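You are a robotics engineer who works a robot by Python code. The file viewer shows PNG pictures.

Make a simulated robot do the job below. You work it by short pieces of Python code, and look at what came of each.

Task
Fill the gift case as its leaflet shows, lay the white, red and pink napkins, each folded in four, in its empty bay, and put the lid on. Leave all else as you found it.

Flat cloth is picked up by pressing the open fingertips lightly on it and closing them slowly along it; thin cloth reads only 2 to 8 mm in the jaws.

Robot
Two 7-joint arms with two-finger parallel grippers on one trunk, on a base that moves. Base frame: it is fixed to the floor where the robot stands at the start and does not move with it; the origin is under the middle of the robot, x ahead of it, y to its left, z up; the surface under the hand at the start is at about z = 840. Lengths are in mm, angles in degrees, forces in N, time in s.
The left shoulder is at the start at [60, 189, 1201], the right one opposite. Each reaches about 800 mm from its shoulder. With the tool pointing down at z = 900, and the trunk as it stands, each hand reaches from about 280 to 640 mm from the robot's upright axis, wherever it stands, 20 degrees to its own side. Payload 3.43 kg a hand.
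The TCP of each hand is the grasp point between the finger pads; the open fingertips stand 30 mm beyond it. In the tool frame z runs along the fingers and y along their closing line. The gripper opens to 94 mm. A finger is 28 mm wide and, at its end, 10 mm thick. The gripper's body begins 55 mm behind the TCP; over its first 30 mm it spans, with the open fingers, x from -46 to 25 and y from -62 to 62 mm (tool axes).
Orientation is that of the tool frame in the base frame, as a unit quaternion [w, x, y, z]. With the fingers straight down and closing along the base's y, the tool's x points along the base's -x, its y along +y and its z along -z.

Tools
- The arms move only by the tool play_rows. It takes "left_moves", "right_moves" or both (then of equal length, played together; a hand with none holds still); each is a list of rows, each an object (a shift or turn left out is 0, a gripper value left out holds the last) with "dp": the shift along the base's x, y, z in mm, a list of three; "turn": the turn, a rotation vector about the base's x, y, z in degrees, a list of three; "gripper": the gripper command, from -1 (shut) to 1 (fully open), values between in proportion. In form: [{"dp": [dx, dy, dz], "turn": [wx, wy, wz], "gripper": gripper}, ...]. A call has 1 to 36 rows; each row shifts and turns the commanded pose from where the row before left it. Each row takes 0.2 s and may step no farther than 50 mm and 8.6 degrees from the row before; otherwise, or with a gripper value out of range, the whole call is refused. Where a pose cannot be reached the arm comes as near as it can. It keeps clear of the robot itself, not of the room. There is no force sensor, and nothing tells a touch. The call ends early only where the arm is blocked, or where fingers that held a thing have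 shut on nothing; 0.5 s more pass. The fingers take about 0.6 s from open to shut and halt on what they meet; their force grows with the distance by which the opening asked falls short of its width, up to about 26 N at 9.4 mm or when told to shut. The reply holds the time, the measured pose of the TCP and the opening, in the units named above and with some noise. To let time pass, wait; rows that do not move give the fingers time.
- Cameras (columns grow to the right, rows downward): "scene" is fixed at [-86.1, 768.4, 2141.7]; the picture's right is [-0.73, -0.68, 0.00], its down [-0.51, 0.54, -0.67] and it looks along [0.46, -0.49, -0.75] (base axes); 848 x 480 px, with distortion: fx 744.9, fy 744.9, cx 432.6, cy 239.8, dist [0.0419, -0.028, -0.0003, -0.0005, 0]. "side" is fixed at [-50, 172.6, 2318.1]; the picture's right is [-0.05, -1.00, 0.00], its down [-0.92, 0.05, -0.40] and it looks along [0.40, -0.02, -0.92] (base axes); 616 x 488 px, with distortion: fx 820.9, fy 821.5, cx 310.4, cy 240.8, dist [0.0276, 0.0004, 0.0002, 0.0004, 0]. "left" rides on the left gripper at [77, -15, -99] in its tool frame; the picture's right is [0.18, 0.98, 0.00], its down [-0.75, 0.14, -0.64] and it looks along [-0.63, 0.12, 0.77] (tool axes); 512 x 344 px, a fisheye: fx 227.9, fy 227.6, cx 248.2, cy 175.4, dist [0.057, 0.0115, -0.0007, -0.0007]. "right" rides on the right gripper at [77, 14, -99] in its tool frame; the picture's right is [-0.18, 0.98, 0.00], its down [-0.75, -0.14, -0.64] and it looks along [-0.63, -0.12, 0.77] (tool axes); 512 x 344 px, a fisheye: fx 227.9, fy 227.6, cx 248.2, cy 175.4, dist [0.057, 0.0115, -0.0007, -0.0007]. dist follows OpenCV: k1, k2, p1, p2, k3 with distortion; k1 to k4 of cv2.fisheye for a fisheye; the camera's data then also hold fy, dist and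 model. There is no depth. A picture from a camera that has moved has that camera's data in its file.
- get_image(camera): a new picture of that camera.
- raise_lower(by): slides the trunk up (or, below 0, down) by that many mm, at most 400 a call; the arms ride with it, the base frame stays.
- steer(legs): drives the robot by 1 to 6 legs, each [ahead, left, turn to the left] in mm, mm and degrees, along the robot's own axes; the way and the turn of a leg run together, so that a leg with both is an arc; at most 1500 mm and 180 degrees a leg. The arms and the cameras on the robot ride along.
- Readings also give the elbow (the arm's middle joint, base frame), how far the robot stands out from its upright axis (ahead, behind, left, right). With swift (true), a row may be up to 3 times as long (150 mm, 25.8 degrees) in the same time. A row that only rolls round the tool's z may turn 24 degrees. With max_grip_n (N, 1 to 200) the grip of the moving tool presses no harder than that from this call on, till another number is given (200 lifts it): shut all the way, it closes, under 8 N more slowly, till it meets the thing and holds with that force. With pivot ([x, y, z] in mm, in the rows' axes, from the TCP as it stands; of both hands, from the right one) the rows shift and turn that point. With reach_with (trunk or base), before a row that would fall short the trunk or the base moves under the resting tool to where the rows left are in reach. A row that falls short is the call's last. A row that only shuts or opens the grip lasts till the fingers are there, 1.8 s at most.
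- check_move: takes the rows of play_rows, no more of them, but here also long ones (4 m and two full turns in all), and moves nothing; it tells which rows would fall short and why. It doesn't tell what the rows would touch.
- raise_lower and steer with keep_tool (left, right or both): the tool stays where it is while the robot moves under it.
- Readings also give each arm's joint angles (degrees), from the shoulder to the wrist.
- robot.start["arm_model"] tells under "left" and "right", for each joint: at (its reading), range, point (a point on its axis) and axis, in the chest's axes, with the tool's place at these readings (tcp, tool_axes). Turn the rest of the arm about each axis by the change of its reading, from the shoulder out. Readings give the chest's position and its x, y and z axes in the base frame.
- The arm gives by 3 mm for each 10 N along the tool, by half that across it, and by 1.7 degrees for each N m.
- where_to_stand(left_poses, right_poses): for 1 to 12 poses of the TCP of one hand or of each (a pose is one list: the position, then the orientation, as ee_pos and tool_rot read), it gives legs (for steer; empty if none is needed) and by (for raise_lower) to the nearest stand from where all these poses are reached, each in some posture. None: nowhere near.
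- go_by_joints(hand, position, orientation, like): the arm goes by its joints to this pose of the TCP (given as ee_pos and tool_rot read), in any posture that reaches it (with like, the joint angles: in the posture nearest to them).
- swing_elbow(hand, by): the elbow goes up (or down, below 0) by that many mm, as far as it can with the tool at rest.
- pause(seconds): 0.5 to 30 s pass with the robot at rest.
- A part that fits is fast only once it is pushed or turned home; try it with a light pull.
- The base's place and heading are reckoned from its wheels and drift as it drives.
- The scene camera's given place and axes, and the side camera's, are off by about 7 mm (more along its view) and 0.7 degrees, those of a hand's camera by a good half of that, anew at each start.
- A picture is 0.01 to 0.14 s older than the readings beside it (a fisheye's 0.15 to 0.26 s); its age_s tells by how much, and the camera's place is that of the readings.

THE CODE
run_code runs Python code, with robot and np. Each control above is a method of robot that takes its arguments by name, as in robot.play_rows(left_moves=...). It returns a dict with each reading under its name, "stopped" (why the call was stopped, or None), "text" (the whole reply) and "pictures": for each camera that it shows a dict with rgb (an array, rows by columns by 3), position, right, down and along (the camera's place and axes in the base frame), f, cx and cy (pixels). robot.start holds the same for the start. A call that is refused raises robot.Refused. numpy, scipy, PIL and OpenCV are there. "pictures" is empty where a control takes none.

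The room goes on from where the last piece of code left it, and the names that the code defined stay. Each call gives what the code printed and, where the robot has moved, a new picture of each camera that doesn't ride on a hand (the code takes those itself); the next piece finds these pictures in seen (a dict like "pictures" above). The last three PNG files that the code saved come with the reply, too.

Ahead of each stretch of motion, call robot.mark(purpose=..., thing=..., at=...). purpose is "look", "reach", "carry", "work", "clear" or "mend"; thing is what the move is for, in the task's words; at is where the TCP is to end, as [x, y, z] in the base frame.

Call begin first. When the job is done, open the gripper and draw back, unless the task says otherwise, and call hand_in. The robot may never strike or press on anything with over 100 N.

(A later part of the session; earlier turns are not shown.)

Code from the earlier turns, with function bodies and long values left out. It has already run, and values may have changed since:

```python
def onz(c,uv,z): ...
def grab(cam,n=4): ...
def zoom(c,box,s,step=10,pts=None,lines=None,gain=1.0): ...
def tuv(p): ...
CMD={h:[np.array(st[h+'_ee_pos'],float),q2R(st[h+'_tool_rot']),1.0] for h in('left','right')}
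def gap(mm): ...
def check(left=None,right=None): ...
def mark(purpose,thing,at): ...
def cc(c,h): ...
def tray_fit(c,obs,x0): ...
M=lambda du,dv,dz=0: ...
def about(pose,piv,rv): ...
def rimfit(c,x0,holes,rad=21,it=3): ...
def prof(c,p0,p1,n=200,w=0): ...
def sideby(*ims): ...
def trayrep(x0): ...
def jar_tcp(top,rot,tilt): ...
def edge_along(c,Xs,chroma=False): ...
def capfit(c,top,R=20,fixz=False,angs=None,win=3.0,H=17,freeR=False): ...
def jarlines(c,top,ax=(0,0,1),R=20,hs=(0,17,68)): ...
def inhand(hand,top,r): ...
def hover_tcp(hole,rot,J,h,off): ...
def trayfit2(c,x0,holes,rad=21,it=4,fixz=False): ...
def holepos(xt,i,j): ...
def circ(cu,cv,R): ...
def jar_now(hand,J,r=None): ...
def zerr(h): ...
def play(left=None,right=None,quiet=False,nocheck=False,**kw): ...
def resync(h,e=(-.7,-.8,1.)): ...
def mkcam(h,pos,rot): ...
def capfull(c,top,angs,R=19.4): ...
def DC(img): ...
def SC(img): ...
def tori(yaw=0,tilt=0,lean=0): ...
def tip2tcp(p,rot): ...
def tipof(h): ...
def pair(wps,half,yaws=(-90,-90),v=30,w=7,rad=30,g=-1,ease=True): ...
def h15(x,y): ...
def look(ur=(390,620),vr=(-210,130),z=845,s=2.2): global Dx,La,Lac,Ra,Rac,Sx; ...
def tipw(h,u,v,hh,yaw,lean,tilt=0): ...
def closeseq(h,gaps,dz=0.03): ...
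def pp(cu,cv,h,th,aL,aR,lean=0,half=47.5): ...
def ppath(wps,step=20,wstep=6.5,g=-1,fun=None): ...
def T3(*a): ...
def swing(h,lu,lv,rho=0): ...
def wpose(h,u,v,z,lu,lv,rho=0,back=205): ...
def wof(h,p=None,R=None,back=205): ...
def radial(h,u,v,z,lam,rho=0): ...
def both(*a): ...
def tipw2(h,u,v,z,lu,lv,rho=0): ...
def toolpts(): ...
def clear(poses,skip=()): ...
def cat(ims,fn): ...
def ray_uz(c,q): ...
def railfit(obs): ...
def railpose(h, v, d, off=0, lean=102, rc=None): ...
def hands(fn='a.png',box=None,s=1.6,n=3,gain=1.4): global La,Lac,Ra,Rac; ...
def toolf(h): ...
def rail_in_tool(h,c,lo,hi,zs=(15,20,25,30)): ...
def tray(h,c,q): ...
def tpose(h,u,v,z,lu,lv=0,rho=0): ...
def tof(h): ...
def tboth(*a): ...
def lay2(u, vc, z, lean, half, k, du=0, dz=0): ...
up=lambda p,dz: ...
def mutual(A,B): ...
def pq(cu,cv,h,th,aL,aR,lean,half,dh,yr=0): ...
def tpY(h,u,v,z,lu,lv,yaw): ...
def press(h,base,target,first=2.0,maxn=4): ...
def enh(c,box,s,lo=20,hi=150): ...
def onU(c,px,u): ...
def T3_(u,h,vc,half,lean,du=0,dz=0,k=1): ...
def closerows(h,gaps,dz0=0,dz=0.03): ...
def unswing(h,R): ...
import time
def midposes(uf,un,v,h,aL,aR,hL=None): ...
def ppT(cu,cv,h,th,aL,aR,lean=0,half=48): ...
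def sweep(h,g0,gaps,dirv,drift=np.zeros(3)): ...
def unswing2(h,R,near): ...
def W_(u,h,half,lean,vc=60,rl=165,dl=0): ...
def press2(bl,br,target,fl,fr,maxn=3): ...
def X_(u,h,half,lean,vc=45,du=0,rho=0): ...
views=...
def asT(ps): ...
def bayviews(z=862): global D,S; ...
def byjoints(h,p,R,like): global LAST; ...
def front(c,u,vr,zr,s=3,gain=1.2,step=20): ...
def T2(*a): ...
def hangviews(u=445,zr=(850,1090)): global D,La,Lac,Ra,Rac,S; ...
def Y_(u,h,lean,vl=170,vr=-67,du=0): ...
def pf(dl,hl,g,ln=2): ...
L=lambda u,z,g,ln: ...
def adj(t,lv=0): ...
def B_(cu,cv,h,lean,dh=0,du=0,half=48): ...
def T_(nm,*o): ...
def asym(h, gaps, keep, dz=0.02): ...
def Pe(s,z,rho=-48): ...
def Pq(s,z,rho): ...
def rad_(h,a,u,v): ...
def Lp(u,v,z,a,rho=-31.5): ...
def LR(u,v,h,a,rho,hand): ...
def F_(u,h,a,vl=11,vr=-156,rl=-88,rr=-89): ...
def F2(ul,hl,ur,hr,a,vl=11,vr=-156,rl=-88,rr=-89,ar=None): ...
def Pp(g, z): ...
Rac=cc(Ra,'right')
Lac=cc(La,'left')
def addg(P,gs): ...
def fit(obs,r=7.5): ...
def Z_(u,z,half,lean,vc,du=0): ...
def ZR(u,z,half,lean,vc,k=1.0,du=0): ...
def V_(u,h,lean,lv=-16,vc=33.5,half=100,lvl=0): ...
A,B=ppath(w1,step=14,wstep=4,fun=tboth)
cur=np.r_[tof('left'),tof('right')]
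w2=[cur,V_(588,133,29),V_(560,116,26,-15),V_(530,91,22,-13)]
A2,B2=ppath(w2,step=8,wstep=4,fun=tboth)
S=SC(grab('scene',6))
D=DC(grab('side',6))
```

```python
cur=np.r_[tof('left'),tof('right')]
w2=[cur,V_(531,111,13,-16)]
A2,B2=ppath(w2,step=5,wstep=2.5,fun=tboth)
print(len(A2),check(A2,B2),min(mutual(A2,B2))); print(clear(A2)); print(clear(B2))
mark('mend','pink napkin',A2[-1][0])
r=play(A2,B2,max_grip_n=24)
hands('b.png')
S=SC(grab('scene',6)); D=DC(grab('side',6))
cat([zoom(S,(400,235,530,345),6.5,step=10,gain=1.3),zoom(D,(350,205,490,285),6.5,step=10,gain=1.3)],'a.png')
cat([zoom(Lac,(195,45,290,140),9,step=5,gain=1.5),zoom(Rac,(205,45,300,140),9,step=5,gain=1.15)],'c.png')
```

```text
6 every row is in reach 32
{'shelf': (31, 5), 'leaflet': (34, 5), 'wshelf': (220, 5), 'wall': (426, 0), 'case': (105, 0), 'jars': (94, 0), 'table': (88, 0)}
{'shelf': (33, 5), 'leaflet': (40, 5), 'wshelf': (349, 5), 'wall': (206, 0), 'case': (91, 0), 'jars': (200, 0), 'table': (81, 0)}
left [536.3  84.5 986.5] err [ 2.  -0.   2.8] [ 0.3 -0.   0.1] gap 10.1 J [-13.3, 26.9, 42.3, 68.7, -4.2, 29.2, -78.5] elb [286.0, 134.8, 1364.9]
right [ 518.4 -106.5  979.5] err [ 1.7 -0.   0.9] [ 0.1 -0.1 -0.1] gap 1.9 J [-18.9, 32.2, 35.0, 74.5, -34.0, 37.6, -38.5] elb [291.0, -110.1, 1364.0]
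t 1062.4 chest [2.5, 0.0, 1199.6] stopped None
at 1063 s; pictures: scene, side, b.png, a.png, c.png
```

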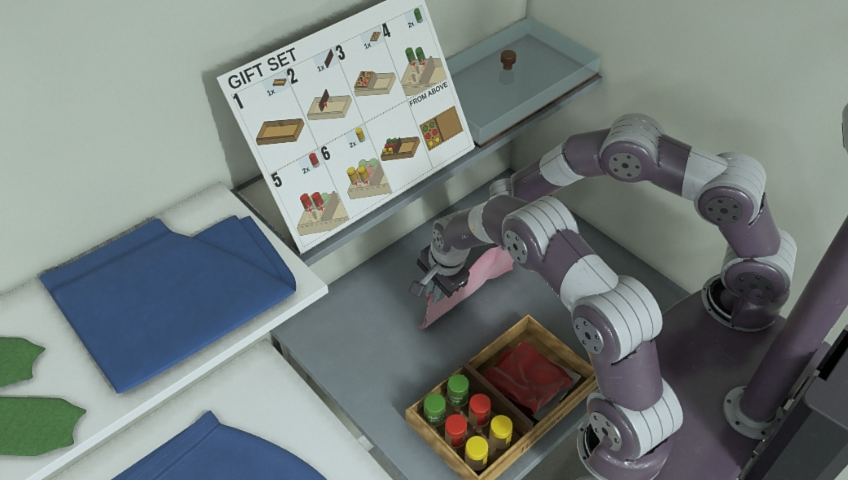

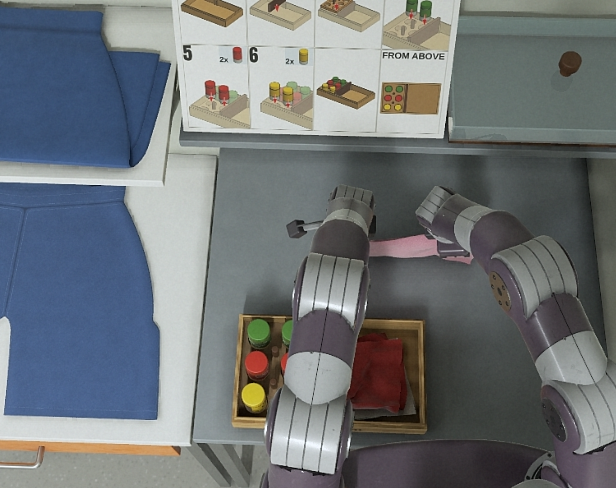

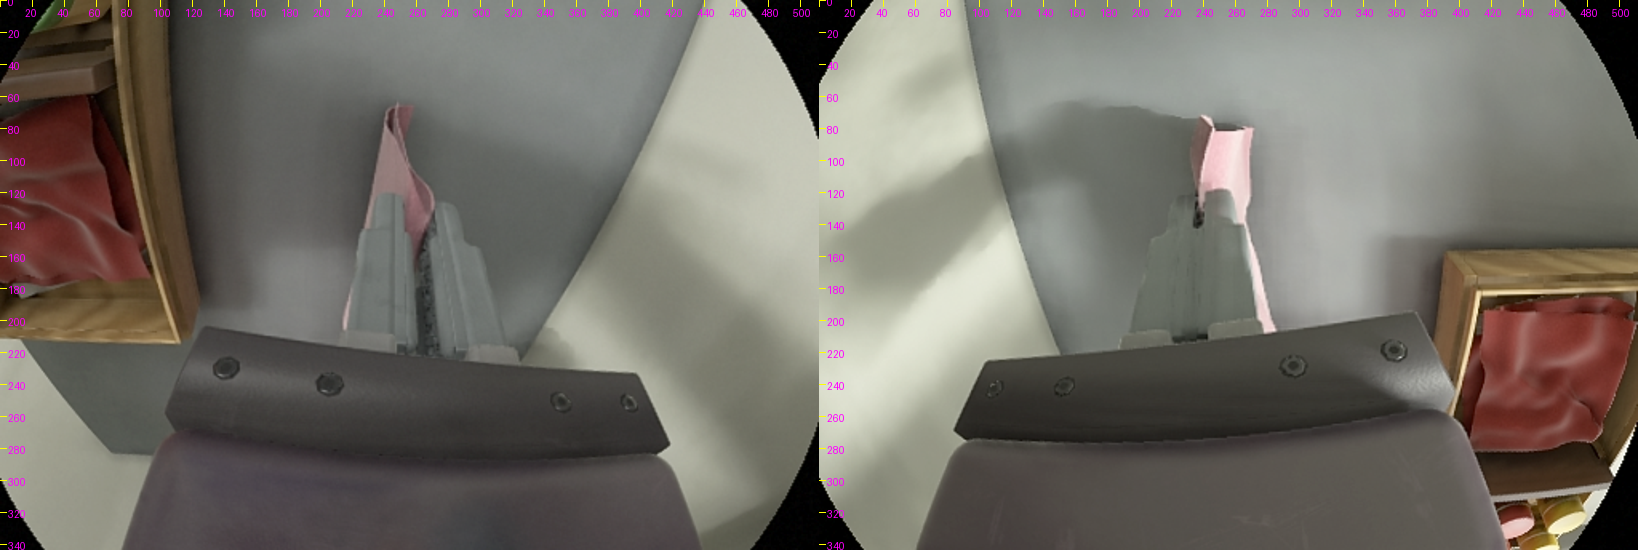

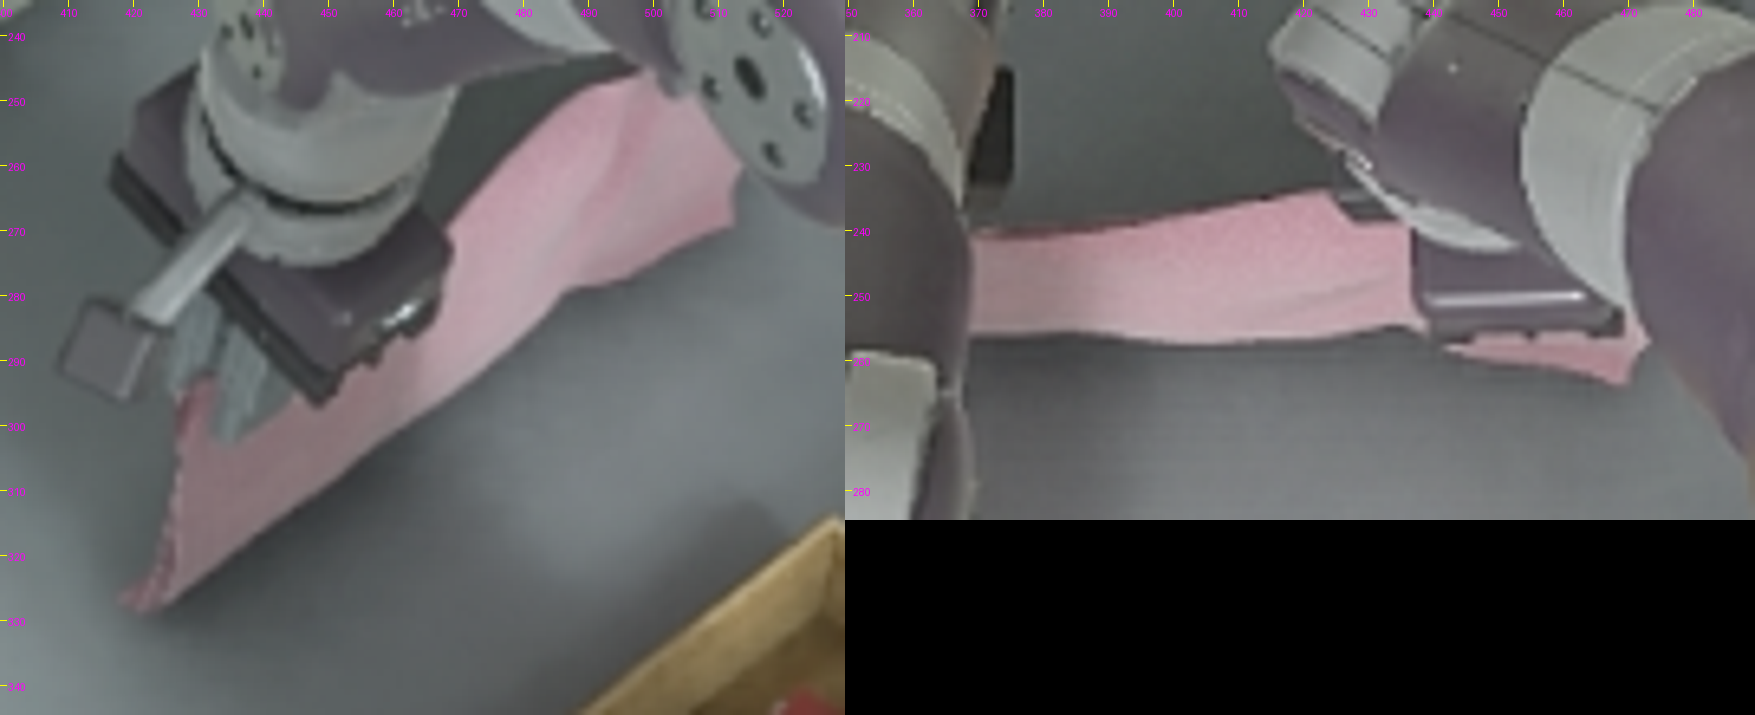

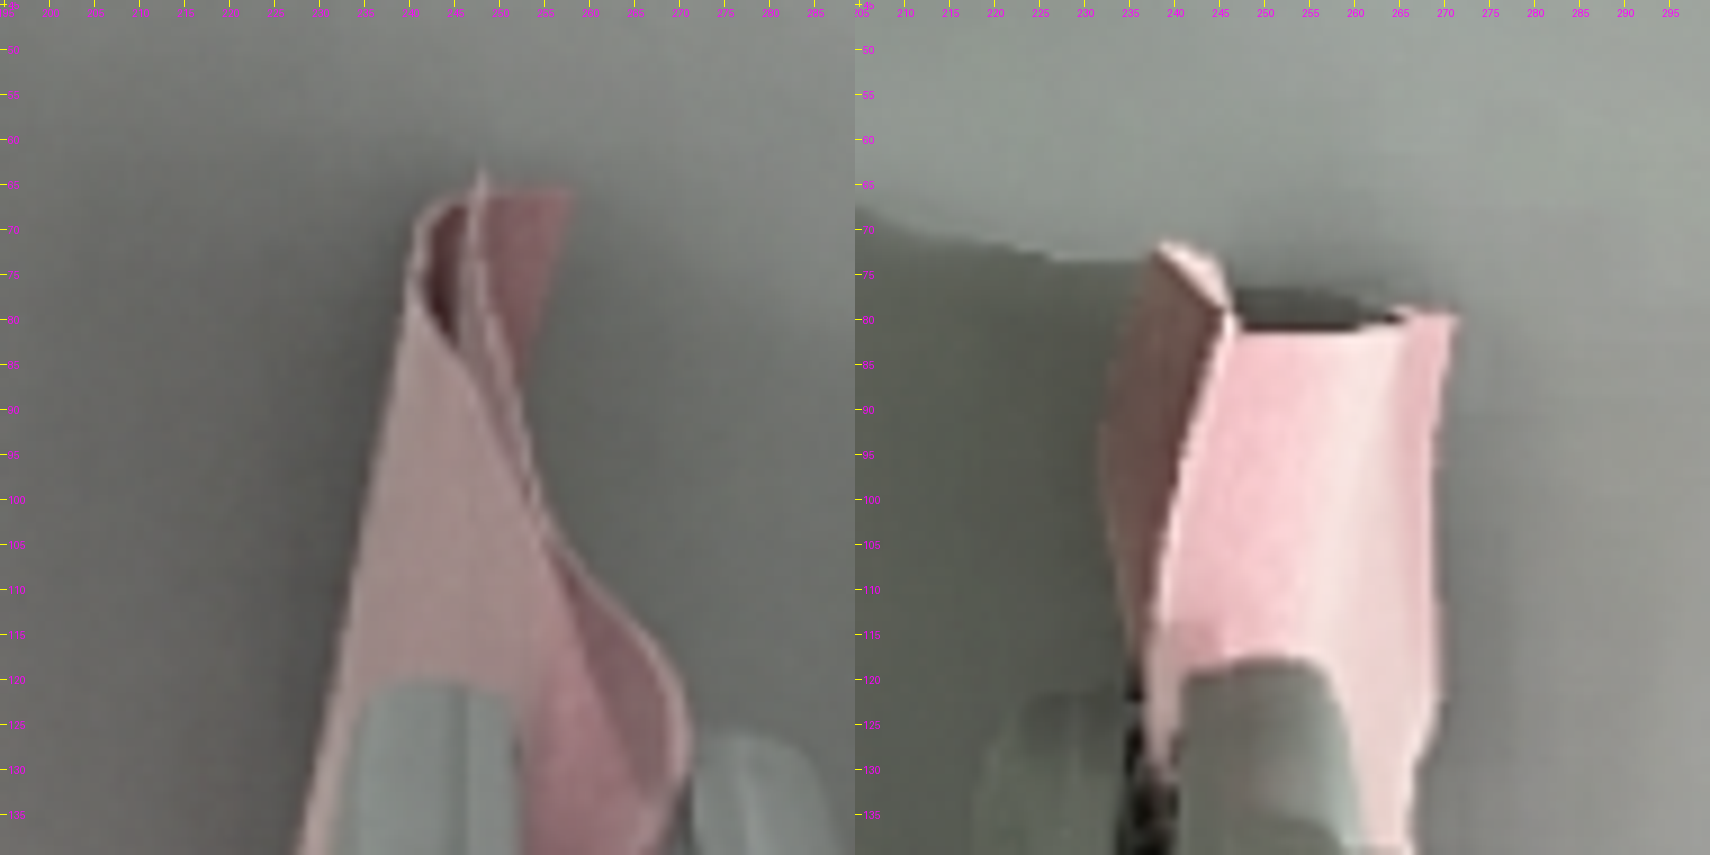

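```python
cur=np.r_[tof('left'),tof('right')]
w1=[cur,V_(540,134,17,-17),V_(575,141,25,-18),V_(614,137,33,-18)]
A,B=ppath(w1,step=12,wstep=4,fun=tboth)
rows=[V_(586,117,29,-18),V_(546,93,23.5,-16),V_(511,62,18,-13),V_(484,35,13.5,-10),V_(468,18,11,-7),V_(462,12.5,10,-6)]
PP=[tboth(*w) for w in rows]; A2=[(p[0][0],p[0][1],-1) for p in PP]; B2=[(p[1][0],p[1][1],-1) for p in PP]
print(len(A),check(A+A2,B+B2),min(mutual(A+A2,B+B2))); print(clear(A+A2)); print(clear(B+B2))
print([round(np.linalg.norm(b[0]-a[0])) for a,b in zip(([A[-1]]+A2)[:-1],A2)],[round(np.linalg.norm(b[0]-a[0])) for a,b in zip(([B[-1]]+B2)[:-1],B2)])
assert min(mutual(A,B))>=17
mark('mend','pink napkin',A[-1][0])
r=play(A,B,max_grip_n=24)
time.sleep(1.5)
hands('b.png')
S=SC(grab('scene',6)); D=DC(grab('side',6))
cat([zoom(Lac,(170,45,290,140),7,step=5,gain=1.5),zoom(Rac,(215,45,335,140),7,step=5,gain=1.15)],'c.png')
```

```text
10 every row is in reach 27
{'shelf': (30, 6), 'leaflet': (34, 0), 'wshelf': (205, 4), 'wall': (426, 0), 'case': (28, 15), 'jars': (23, 15), 'table': (12, 15)}
{'shelf': (34, 0), 'leaflet': (39, 1), 'wshelf': (341, 4), 'wall': (192, 15), 'case': (27, 15), 'jars': (187, 13), 'table': (7, 15)}
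[32, 44, 44, 36, 22, 8] [32, 44, 44, 36, 22, 8]
left [ 609.3   78.1 1008.7] err [1.9 0.4 3. ] [ 0.  -0.1  0.1] gap 10.2 J [-13.0, 26.6, 47.5, 61.7, -21.3, 11.9, -62.6] elb [287.1, 135.9, 1351.8]
right [ 591.8 -112.3 1001.6] err [1.8 0.4 1.3] [0.2 0.3 0.1] gap 1.9 J [-18.9, 31.6, 42.3, 64.6, -62.6, 33.0, -14.1] elb [291.9, -109.1, 1346.1]
t 1065.1 chest [2.5, 0.1, 1199.6] stopped None
at 1066 s; pictures: scene, side, b.png, c.png
```

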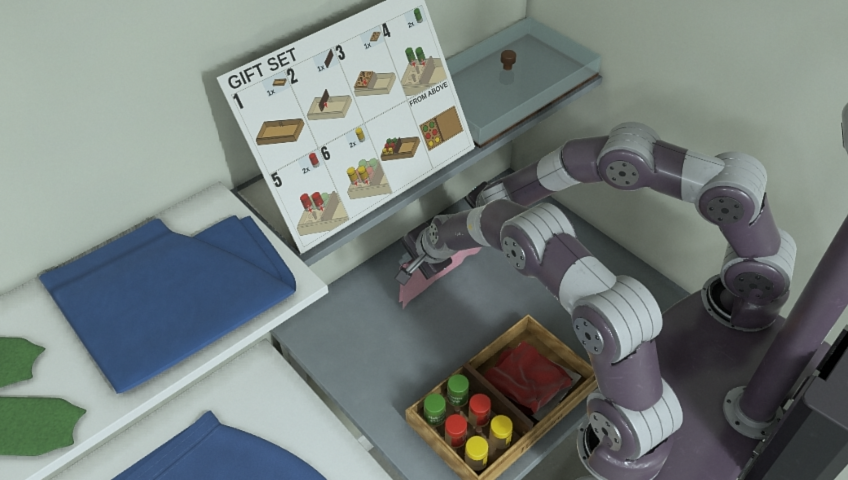

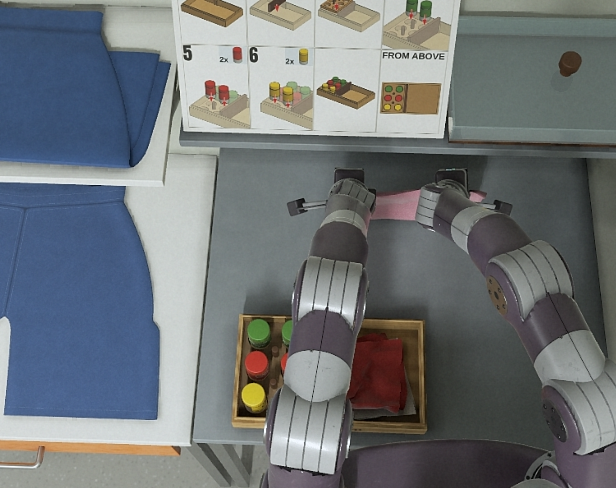

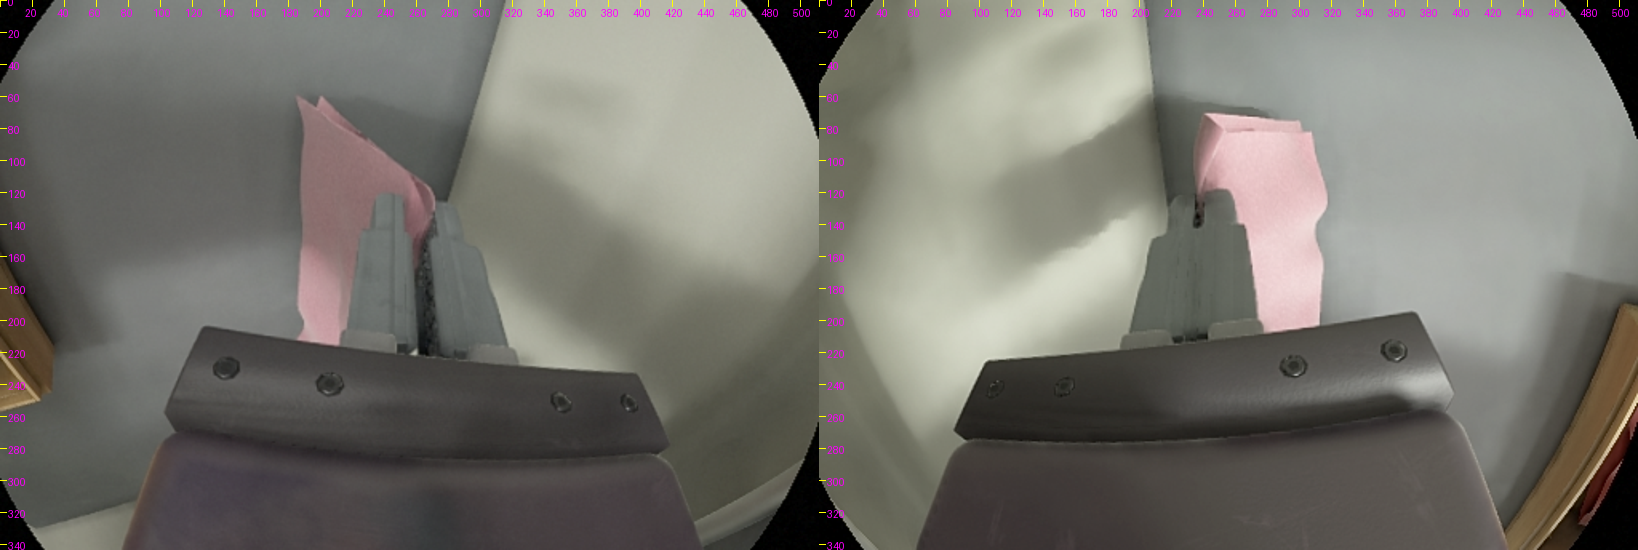

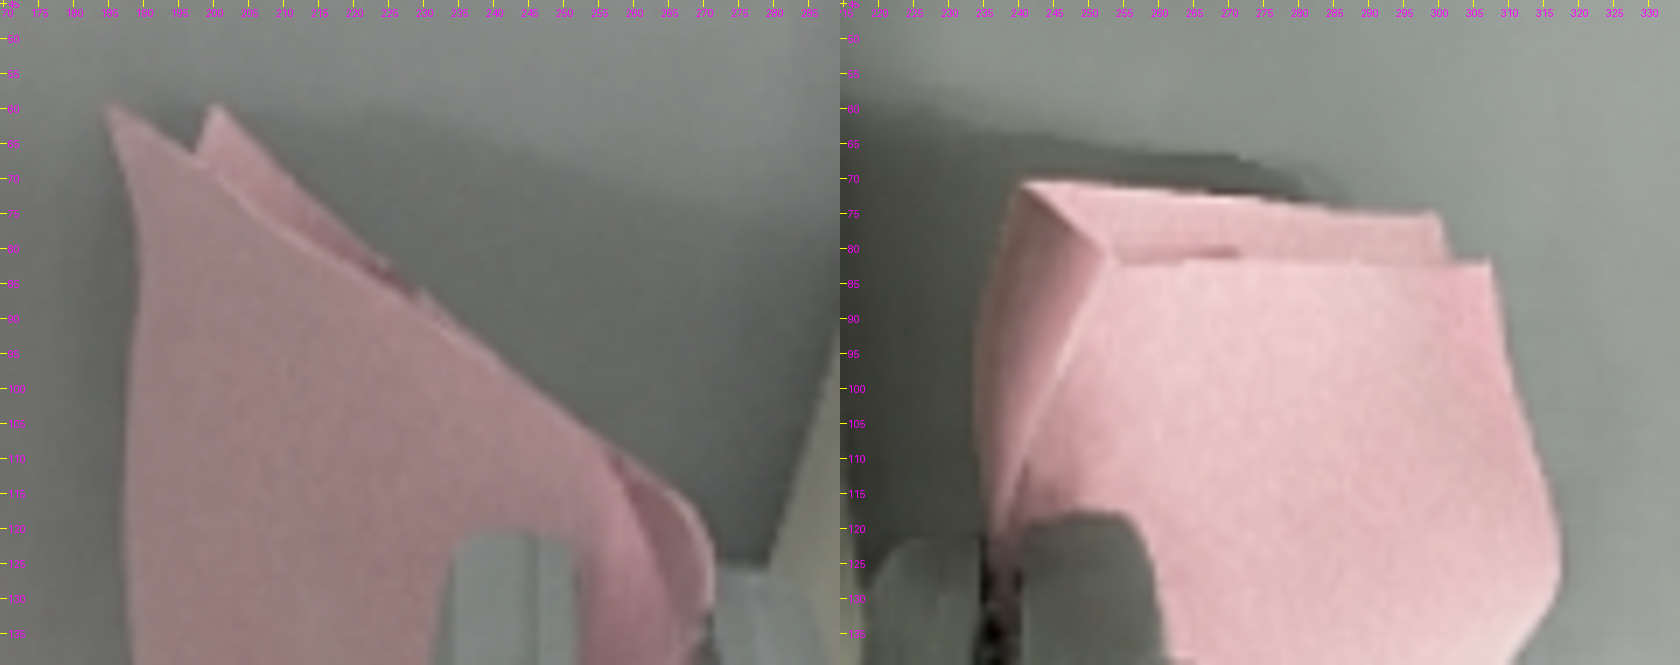

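```python
mark('work','pink napkin',A2[-1][0])
print(check(A2,B2))
r=play(A2,B2,max_grip_n=24)
hands('b.png')
S=SC(grab('scene',6)); D=DC(grab('side',6))
cat([zoom(S,(400,235,560,355),5.5,step=10,gain=1.3),zoom(D,(340,205,500,325),5.5,step=10,gain=1.3)],'a.png')
```

```text
every row is in reach
left [468.8  91.4 888.3] err [1.6 0.7 2.8] [ 0.1 -0.1  0.1] gap 10.1 J [-14.3, 29.5, 53.1, 73.1, -7.0, 14.3, -74.2] elb [293.2, 129.0, 1323.9]
right [ 450.5 -105.2  883. ] err [1.5 0.1 1.6] [ 0.  -0.1  0. ] gap 1.9 J [-17.0, 34.1, 43.9, 83.5, -40.2, 14.6, -29.1] elb [301.2, -115.9, 1330.0]
t 1067.7 chest [2.1, 0.2, 1199.0] stopped None
at 1068 s; pictures: scene, side, b.png, a.png
```

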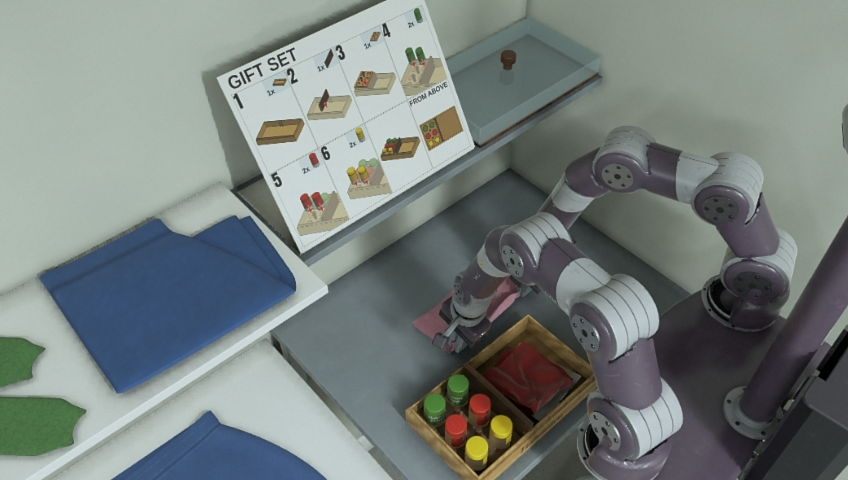

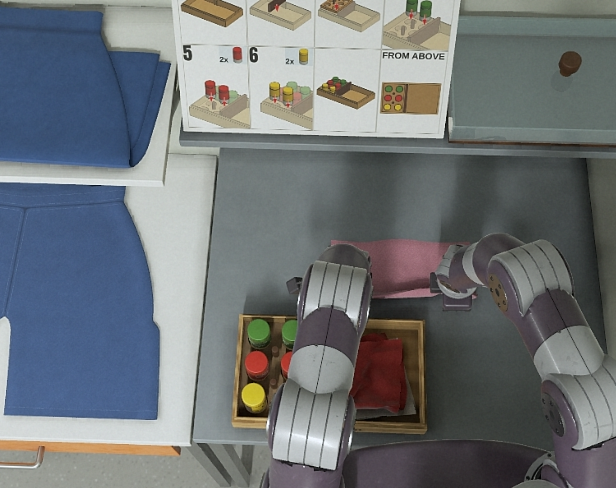

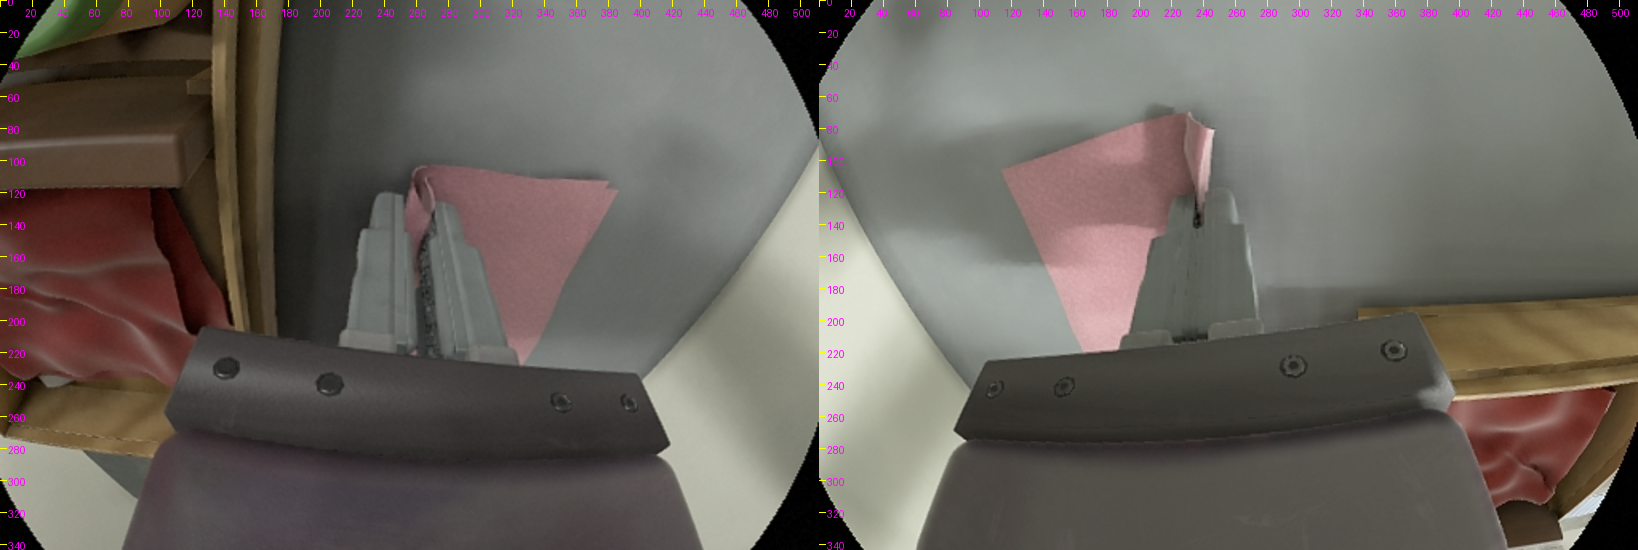

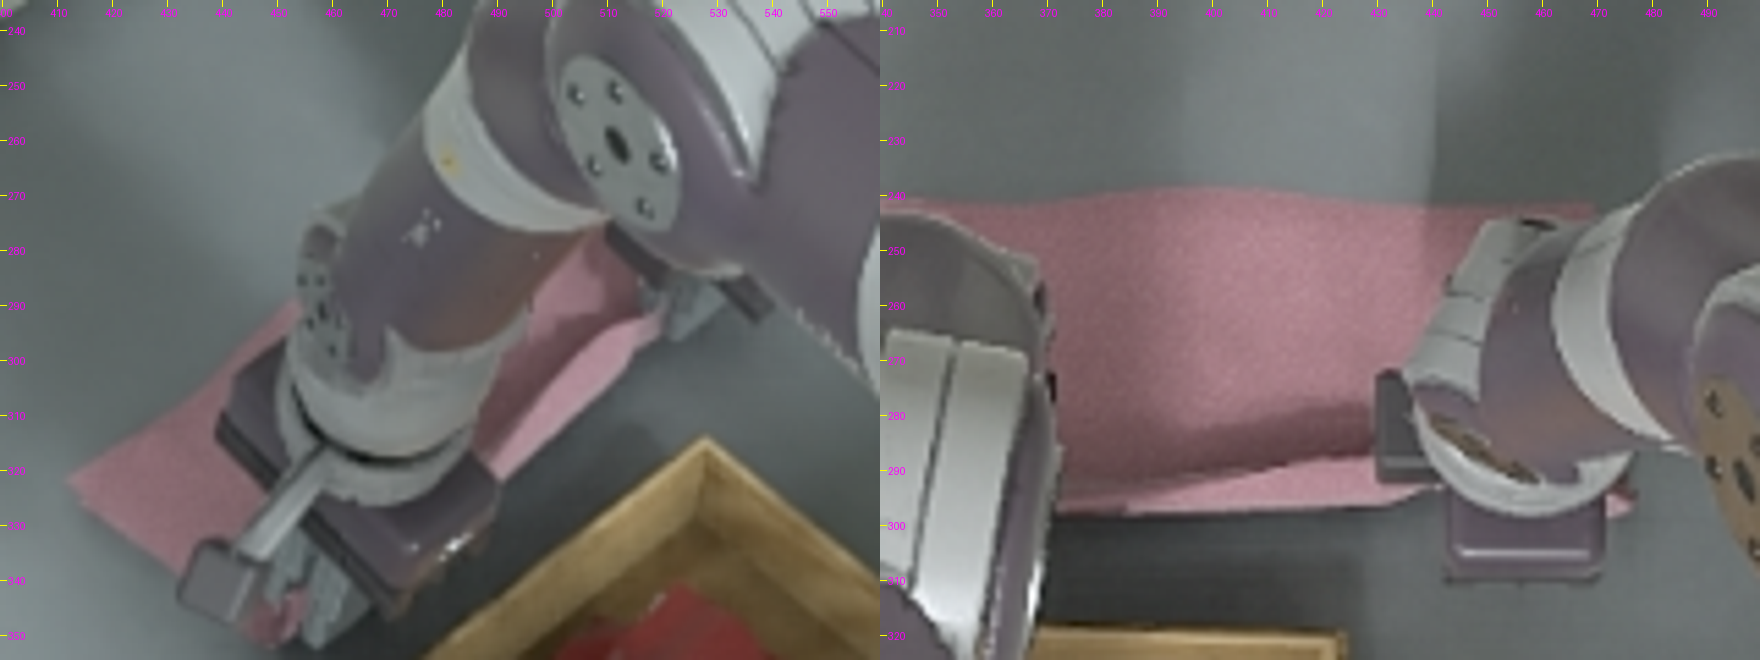

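```python
La=grab('left',8); Ra=grab('right',8); Lac=cc(La,'left'); Rac=cc(Ra,'right')
cat([zoom(Lac,(310,95,400,235),7,step=10,gain=1.6),zoom(Rac,(100,65,230,225),6.2,step=10,gain=1.2)],'c.png')
for nm,c,q in (('L1',Lac,(380,113)),('L2',Lac,(386,118)),('Lh',Lac,(328,228)),('R',Rac,(114,106)),('Rh',Rac,(165,220))):
    print(nm,tuv(onz(c,q,842)).round(0))
for q in ((331,240),(360,242),(385,240),(405,238.5),(425,240),(445,242),(469,241.5)): print(q,tuv(onz(D,q,842)).round(0))
```

```text
L1 [568. 163. 842.]
L2 [577. 160. 842.]
Lh [587.   9. 842.]
R [ 571. -102.  842.]
Rh [575.  28. 842.]
(331, 240) [574. 162. 842.]
(360, 242) [571. 106. 842.]
(385, 240) [577.  57. 842.]
(405, 238.5) [581.  18. 842.]
(425, 240) [579. -21. 842.]
(445, 242) [576. -59. 842.]
(469, 241.5) [ 578. -105.  842.]
at 1068 s; pictures: c.png
```

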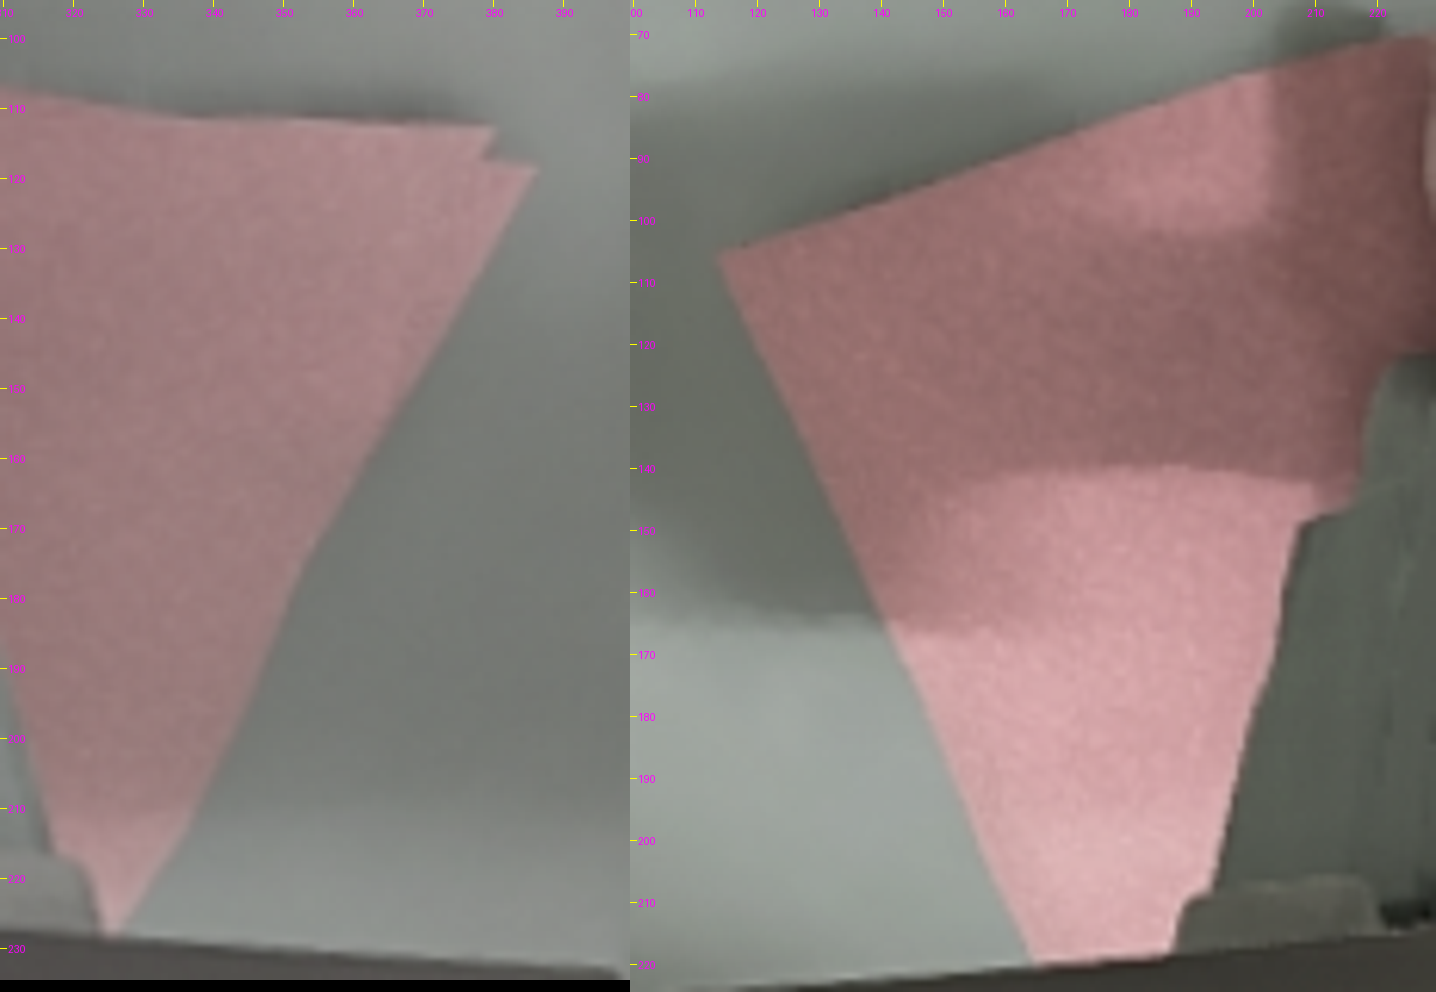

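```python
cur=np.r_[tof('left'),tof('right')]
A=[(CMD['left'][0],CMD['left'][1],gap(22))]*2; B=[(CMD['right'][0],CMD['right'][1],gap(15))]*2
A1,B1=ppath([cur,V_(457,22,10,-5),V_(450,38,9,-3),V_(452,66,8,0)],step=7,wstep=4,fun=tboth)
A+= [(p,R,gap(22)) for p,R,_ in A1]; B+=[(p,R,gap(15)) for p,R,_ in B1]
print(len(A),check(A,B),min(mutual(A,B))); print(clear(A)); print(clear(B))
mark('clear','pink napkin',A[-1][0])
r=play(A,B,max_grip_n=200)
views((410,610),(-130,190),843)
```

```text
13 every row is in reach 76
{'shelf': (95, 12), 'leaflet': (102, 12), 'wshelf': (233, 12), 'wall': (426, 0), 'case': (20, 5), 'jars': (23, 0), 'table': (12, 0)}
{'shelf': (97, 12), 'leaflet': (117, 12), 'wshelf': (414, 1), 'wall': (180, 12), 'case': (27, 1), 'jars': (190, 0), 'table': (7, 1)}
left [459.7  91.7 942. ] err [1.5 0.1 2.8] [-0.1  0.   0.2] gap 22.1 J [-14.3, 21.1, 50.4, 79.3, -3.3, 21.3, -77.8] elb [272.0, 135.1, 1364.9]
right [ 440.7 -107.   936. ] err [0.9 0.6 0.8] [-0.3 -0.1  0.2] gap 15.0 J [-13.7, 32.0, 27.7, 101.2, -14.3, 11.8, -57.3] elb [291.9, -132.0, 1384.0]
t 1071.0 chest [1.9, 0.2, 1199.0] stopped None
at 1071 s; pictures: scene, side, a.png, b.png, c.png
```

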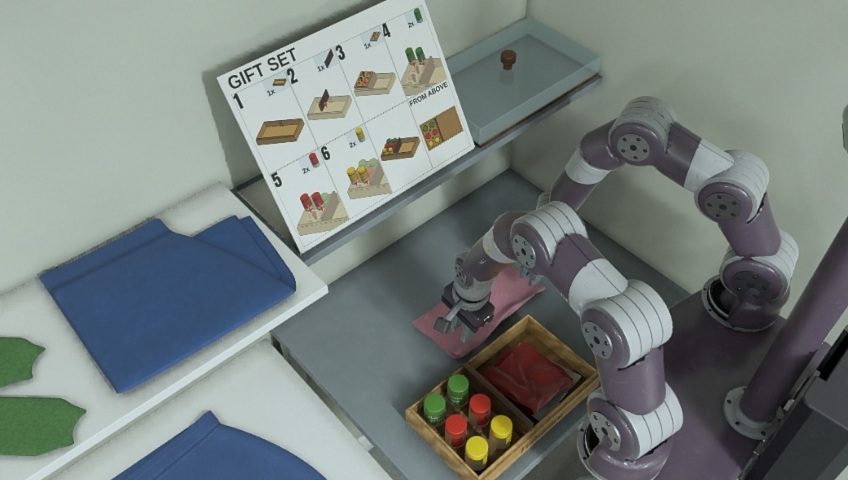

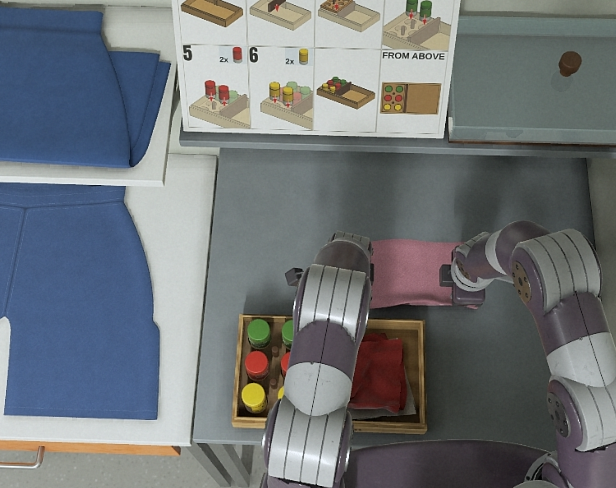

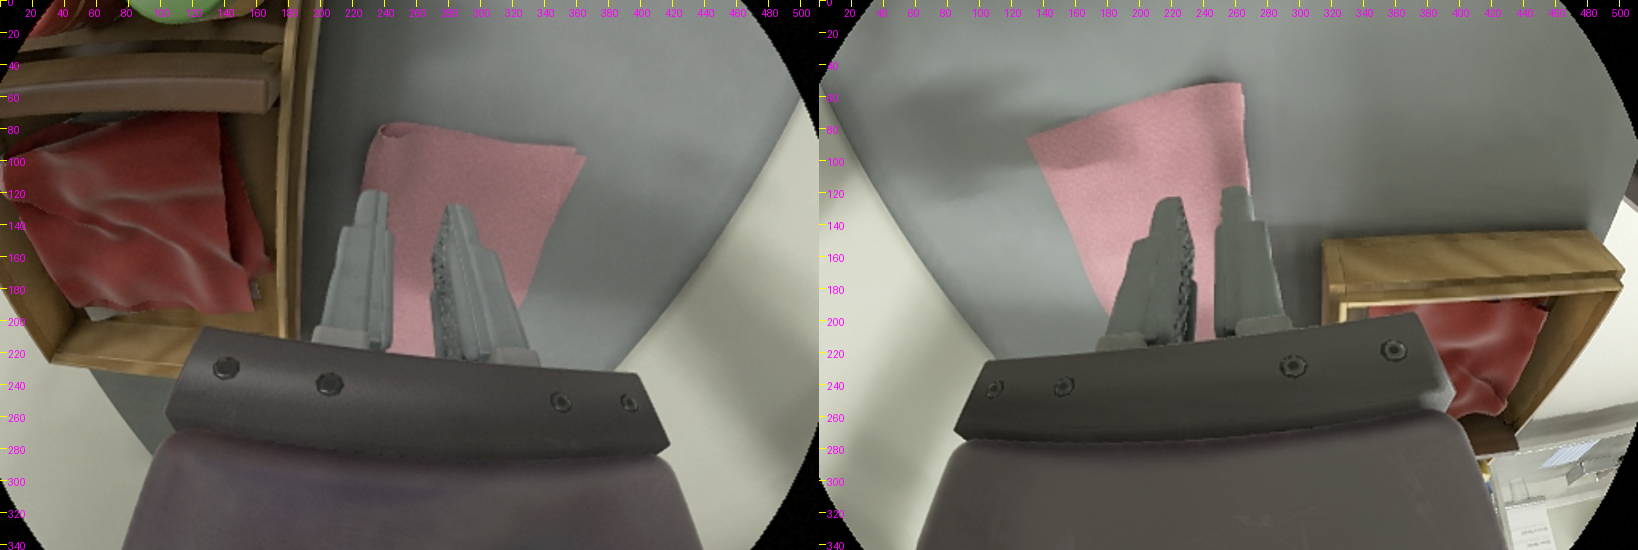

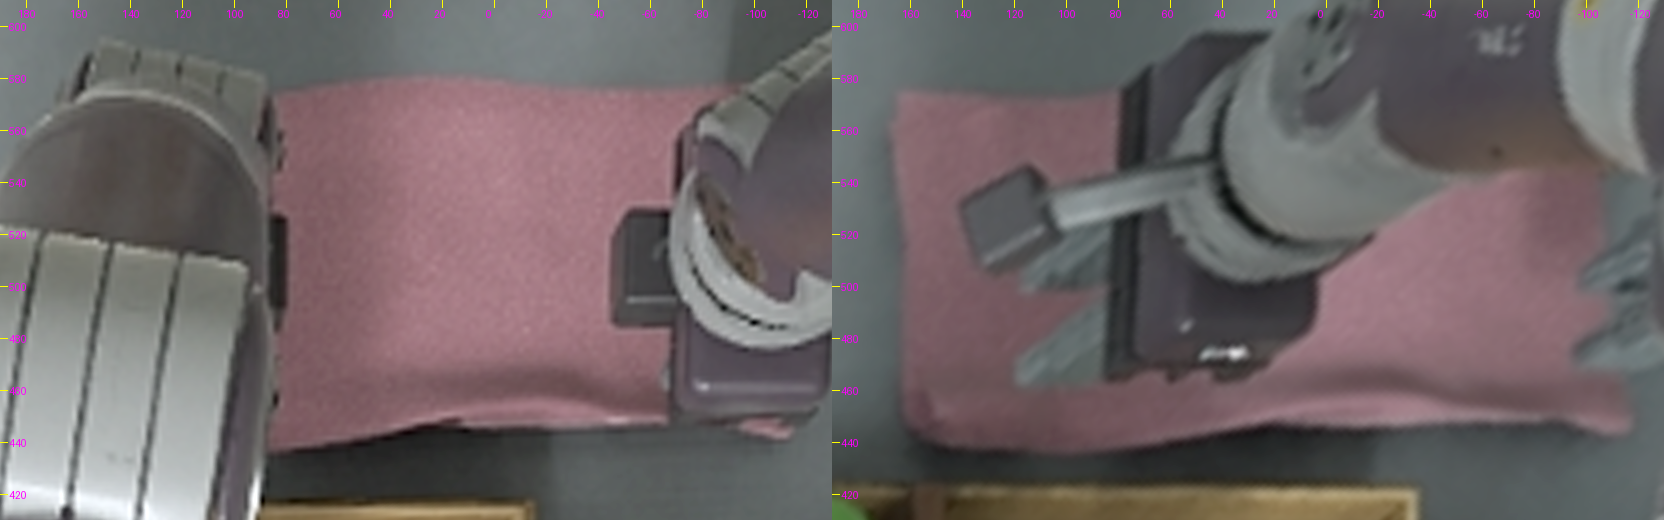

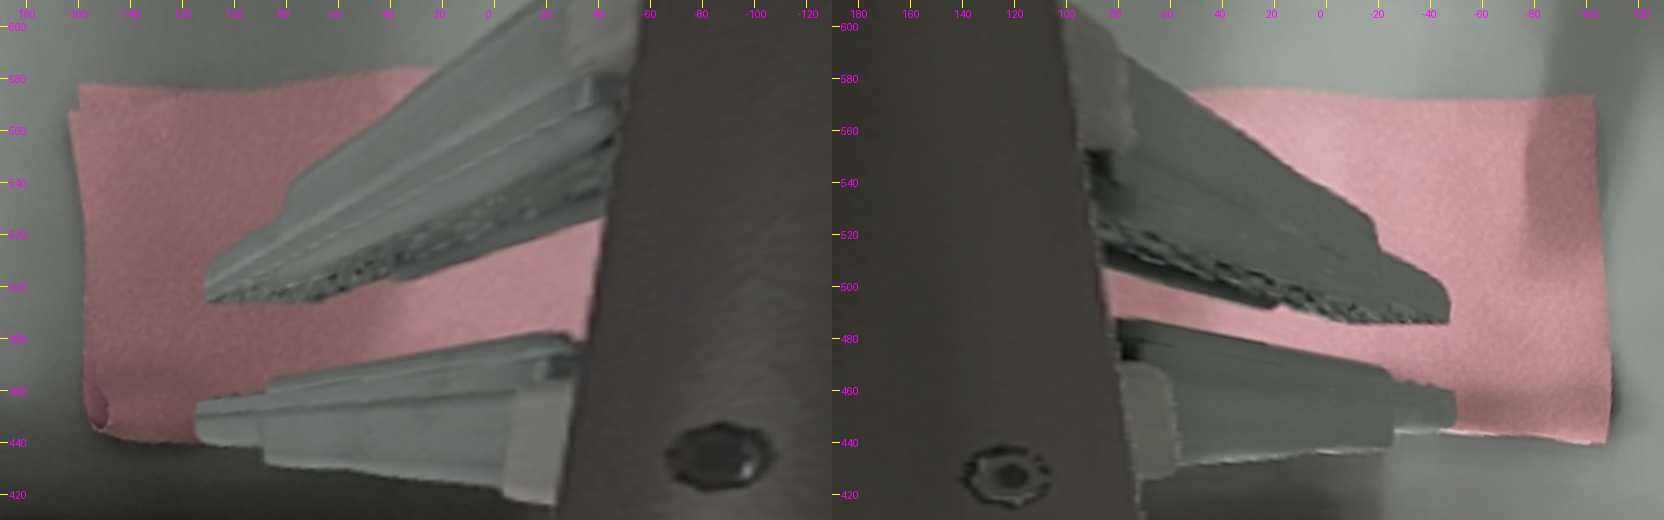

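```python
for ll,lr,lvr in ((1,9,1),(1,6,1),(0,4,0),(2,9,4),(3,12,6),(1,14,10)):
    pl=tpose('left',568,24,846,ll,0.2,-78); pr=tpose('right',461,31,843,lr,lvr,-82)
    print(ll,lr,lvr,mutual([pl],[pr]),clear([pr])['case'],clear([pl])['shelf'])
cur=np.r_[tof('left'),tof('right')]; print(cur.round(1))
wps=[cur,(490,135,908,6,0,-30, 450,-85,912,8,0,-28),(540,95,900,3,0,-62, 450,-112,915,8,0,-58),(568,24,885,1,0.2,-78, 450,-135,915,8,0,-75)]
A,B=ppath(wps,step=22,wstep=7.4,fun=tboth)
print(len(A),check(A,B),min(mutual(A,B))); print(clear(A)); print(clear(B))
```

```text
1 9 1 [33] (29, 0) (106, 0)
1 6 1 [26] (32, 0) (106, 0)
0 4 0 [23] (34, 0) (107, 0)
2 9 4 [30] (29, 0) (105, 0)
3 12 6 [33] (26, 0) (105, 0)
1 14 10 [37] (24, 0) (106, 0)
[452.  133.5 909.5   8.    0.    0.  452.  -66.5 905.5   8.    0.    0. ]
15 every row is in reach 70
{'shelf': (46, 7), 'leaflet': (61, 7), 'wshelf': (226, 4), 'wall': (294, 14), 'case': (29, 0), 'jars': (52, 0), 'table': (45, 14)}
{'shelf': (95, 9), 'leaflet': (117, 0), 'wshelf': (428, 0), 'wall': (140, 14), 'case': (50, 0), 'jars': (206, 2), 'table': (63, 0)}
at 1071 s; pictures: scene, side
```

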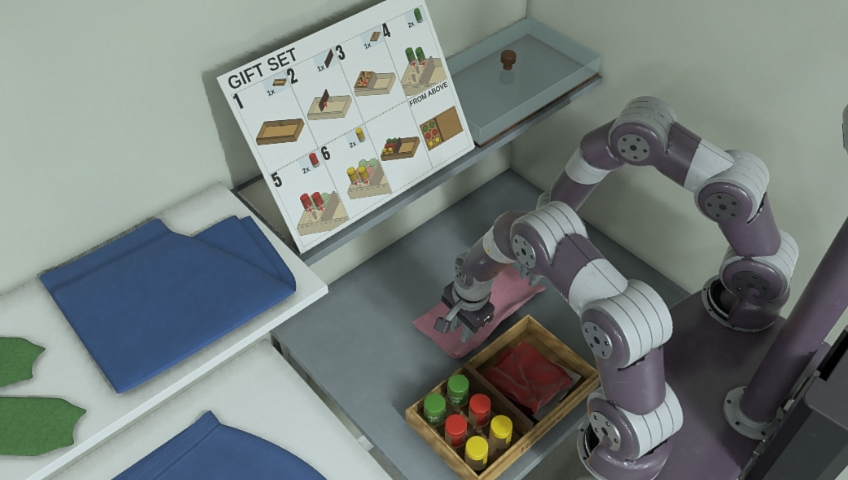

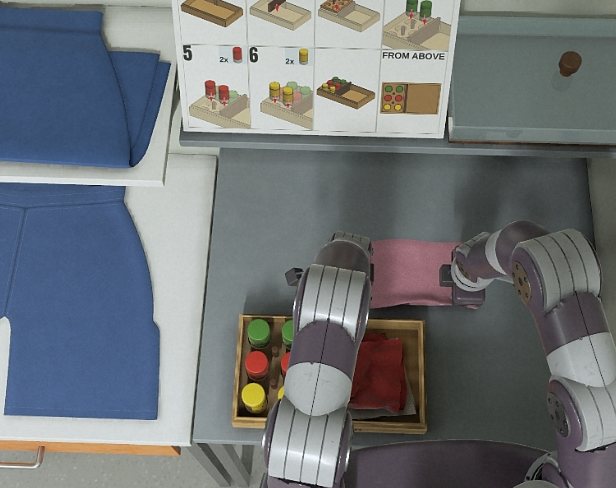

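```python
wps=[cur,(495,135,908,6,0,-30, 450,-68,906,8,0,-28),(548,95,898,2.5,0,-62, 452,-50,900,8,1,-58),(568,45,884,1,0.2,-76, 456,-10,890,8,1,-78),(568,24,872,1,0.2,-78, 461,31,875,8,1,-82)]
A,B=ppath(wps,step=22,wstep=7.4,fun=tboth)
n=len(A)
A=[(p,R,gap(22+(40-22)*min(1,(i+1)/6))) for i,(p,R,_) in enumerate(A)]; B=[(p,R,gap(15+(44-15)*min(1,(i+1)/6))) for i,(p,R,_) in enumerate(B)]
t=check(A,B); m=mutual(A,B); print(n,t,m); print(clear(A)); print(clear(B))
if 'every row' in t and min(m)>=20:
    mark('reach','pink napkin',A[-1][0])
    r=play(A,B)
    views((410,610),(-130,190),843)
```

```text
16 every row is in reach [105, 107, 110, 110, 107, 104, 99, 91, 82, 74, 64, 53, 49, 32, 29, 32]
{'shelf': (45, 6), 'leaflet': (60, 6), 'wshelf': (226, 4), 'wall': (294, 15), 'case': (29, 0), 'jars': (53, 0), 'table': (32, 15)}
{'shelf': (97, 0), 'leaflet': (112, 12), 'wshelf': (343, 15), 'wall': (173, 3), 'case': (28, 11), 'jars': (102, 15), 'table': (33, 15)}
left [568.3 -27.8 904.7] err [1.  0.8 2.7] [-0.1  0.1 -0. ] gap 40.2 J [-23.3, 66.9, 18.7, 40.1, -0.5, 53.2, -149.8] elb [341.9, 66.9, 1241.0]
right [458.6 -11.9 905.5] err [ 0.9 -0.1  0.8] [-0.1  0.1 -0.1] gap 44.2 J [-25.6, 38.6, 34.2, 81.9, -10.7, 18.4, 32.9] elb [295.0, -76.0, 1340.1]
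t 1076.0 chest [2.8, -0.2, 1201.2] stopped None
at 1076 s; pictures: scene, side, a.png, b.png, c.png
```

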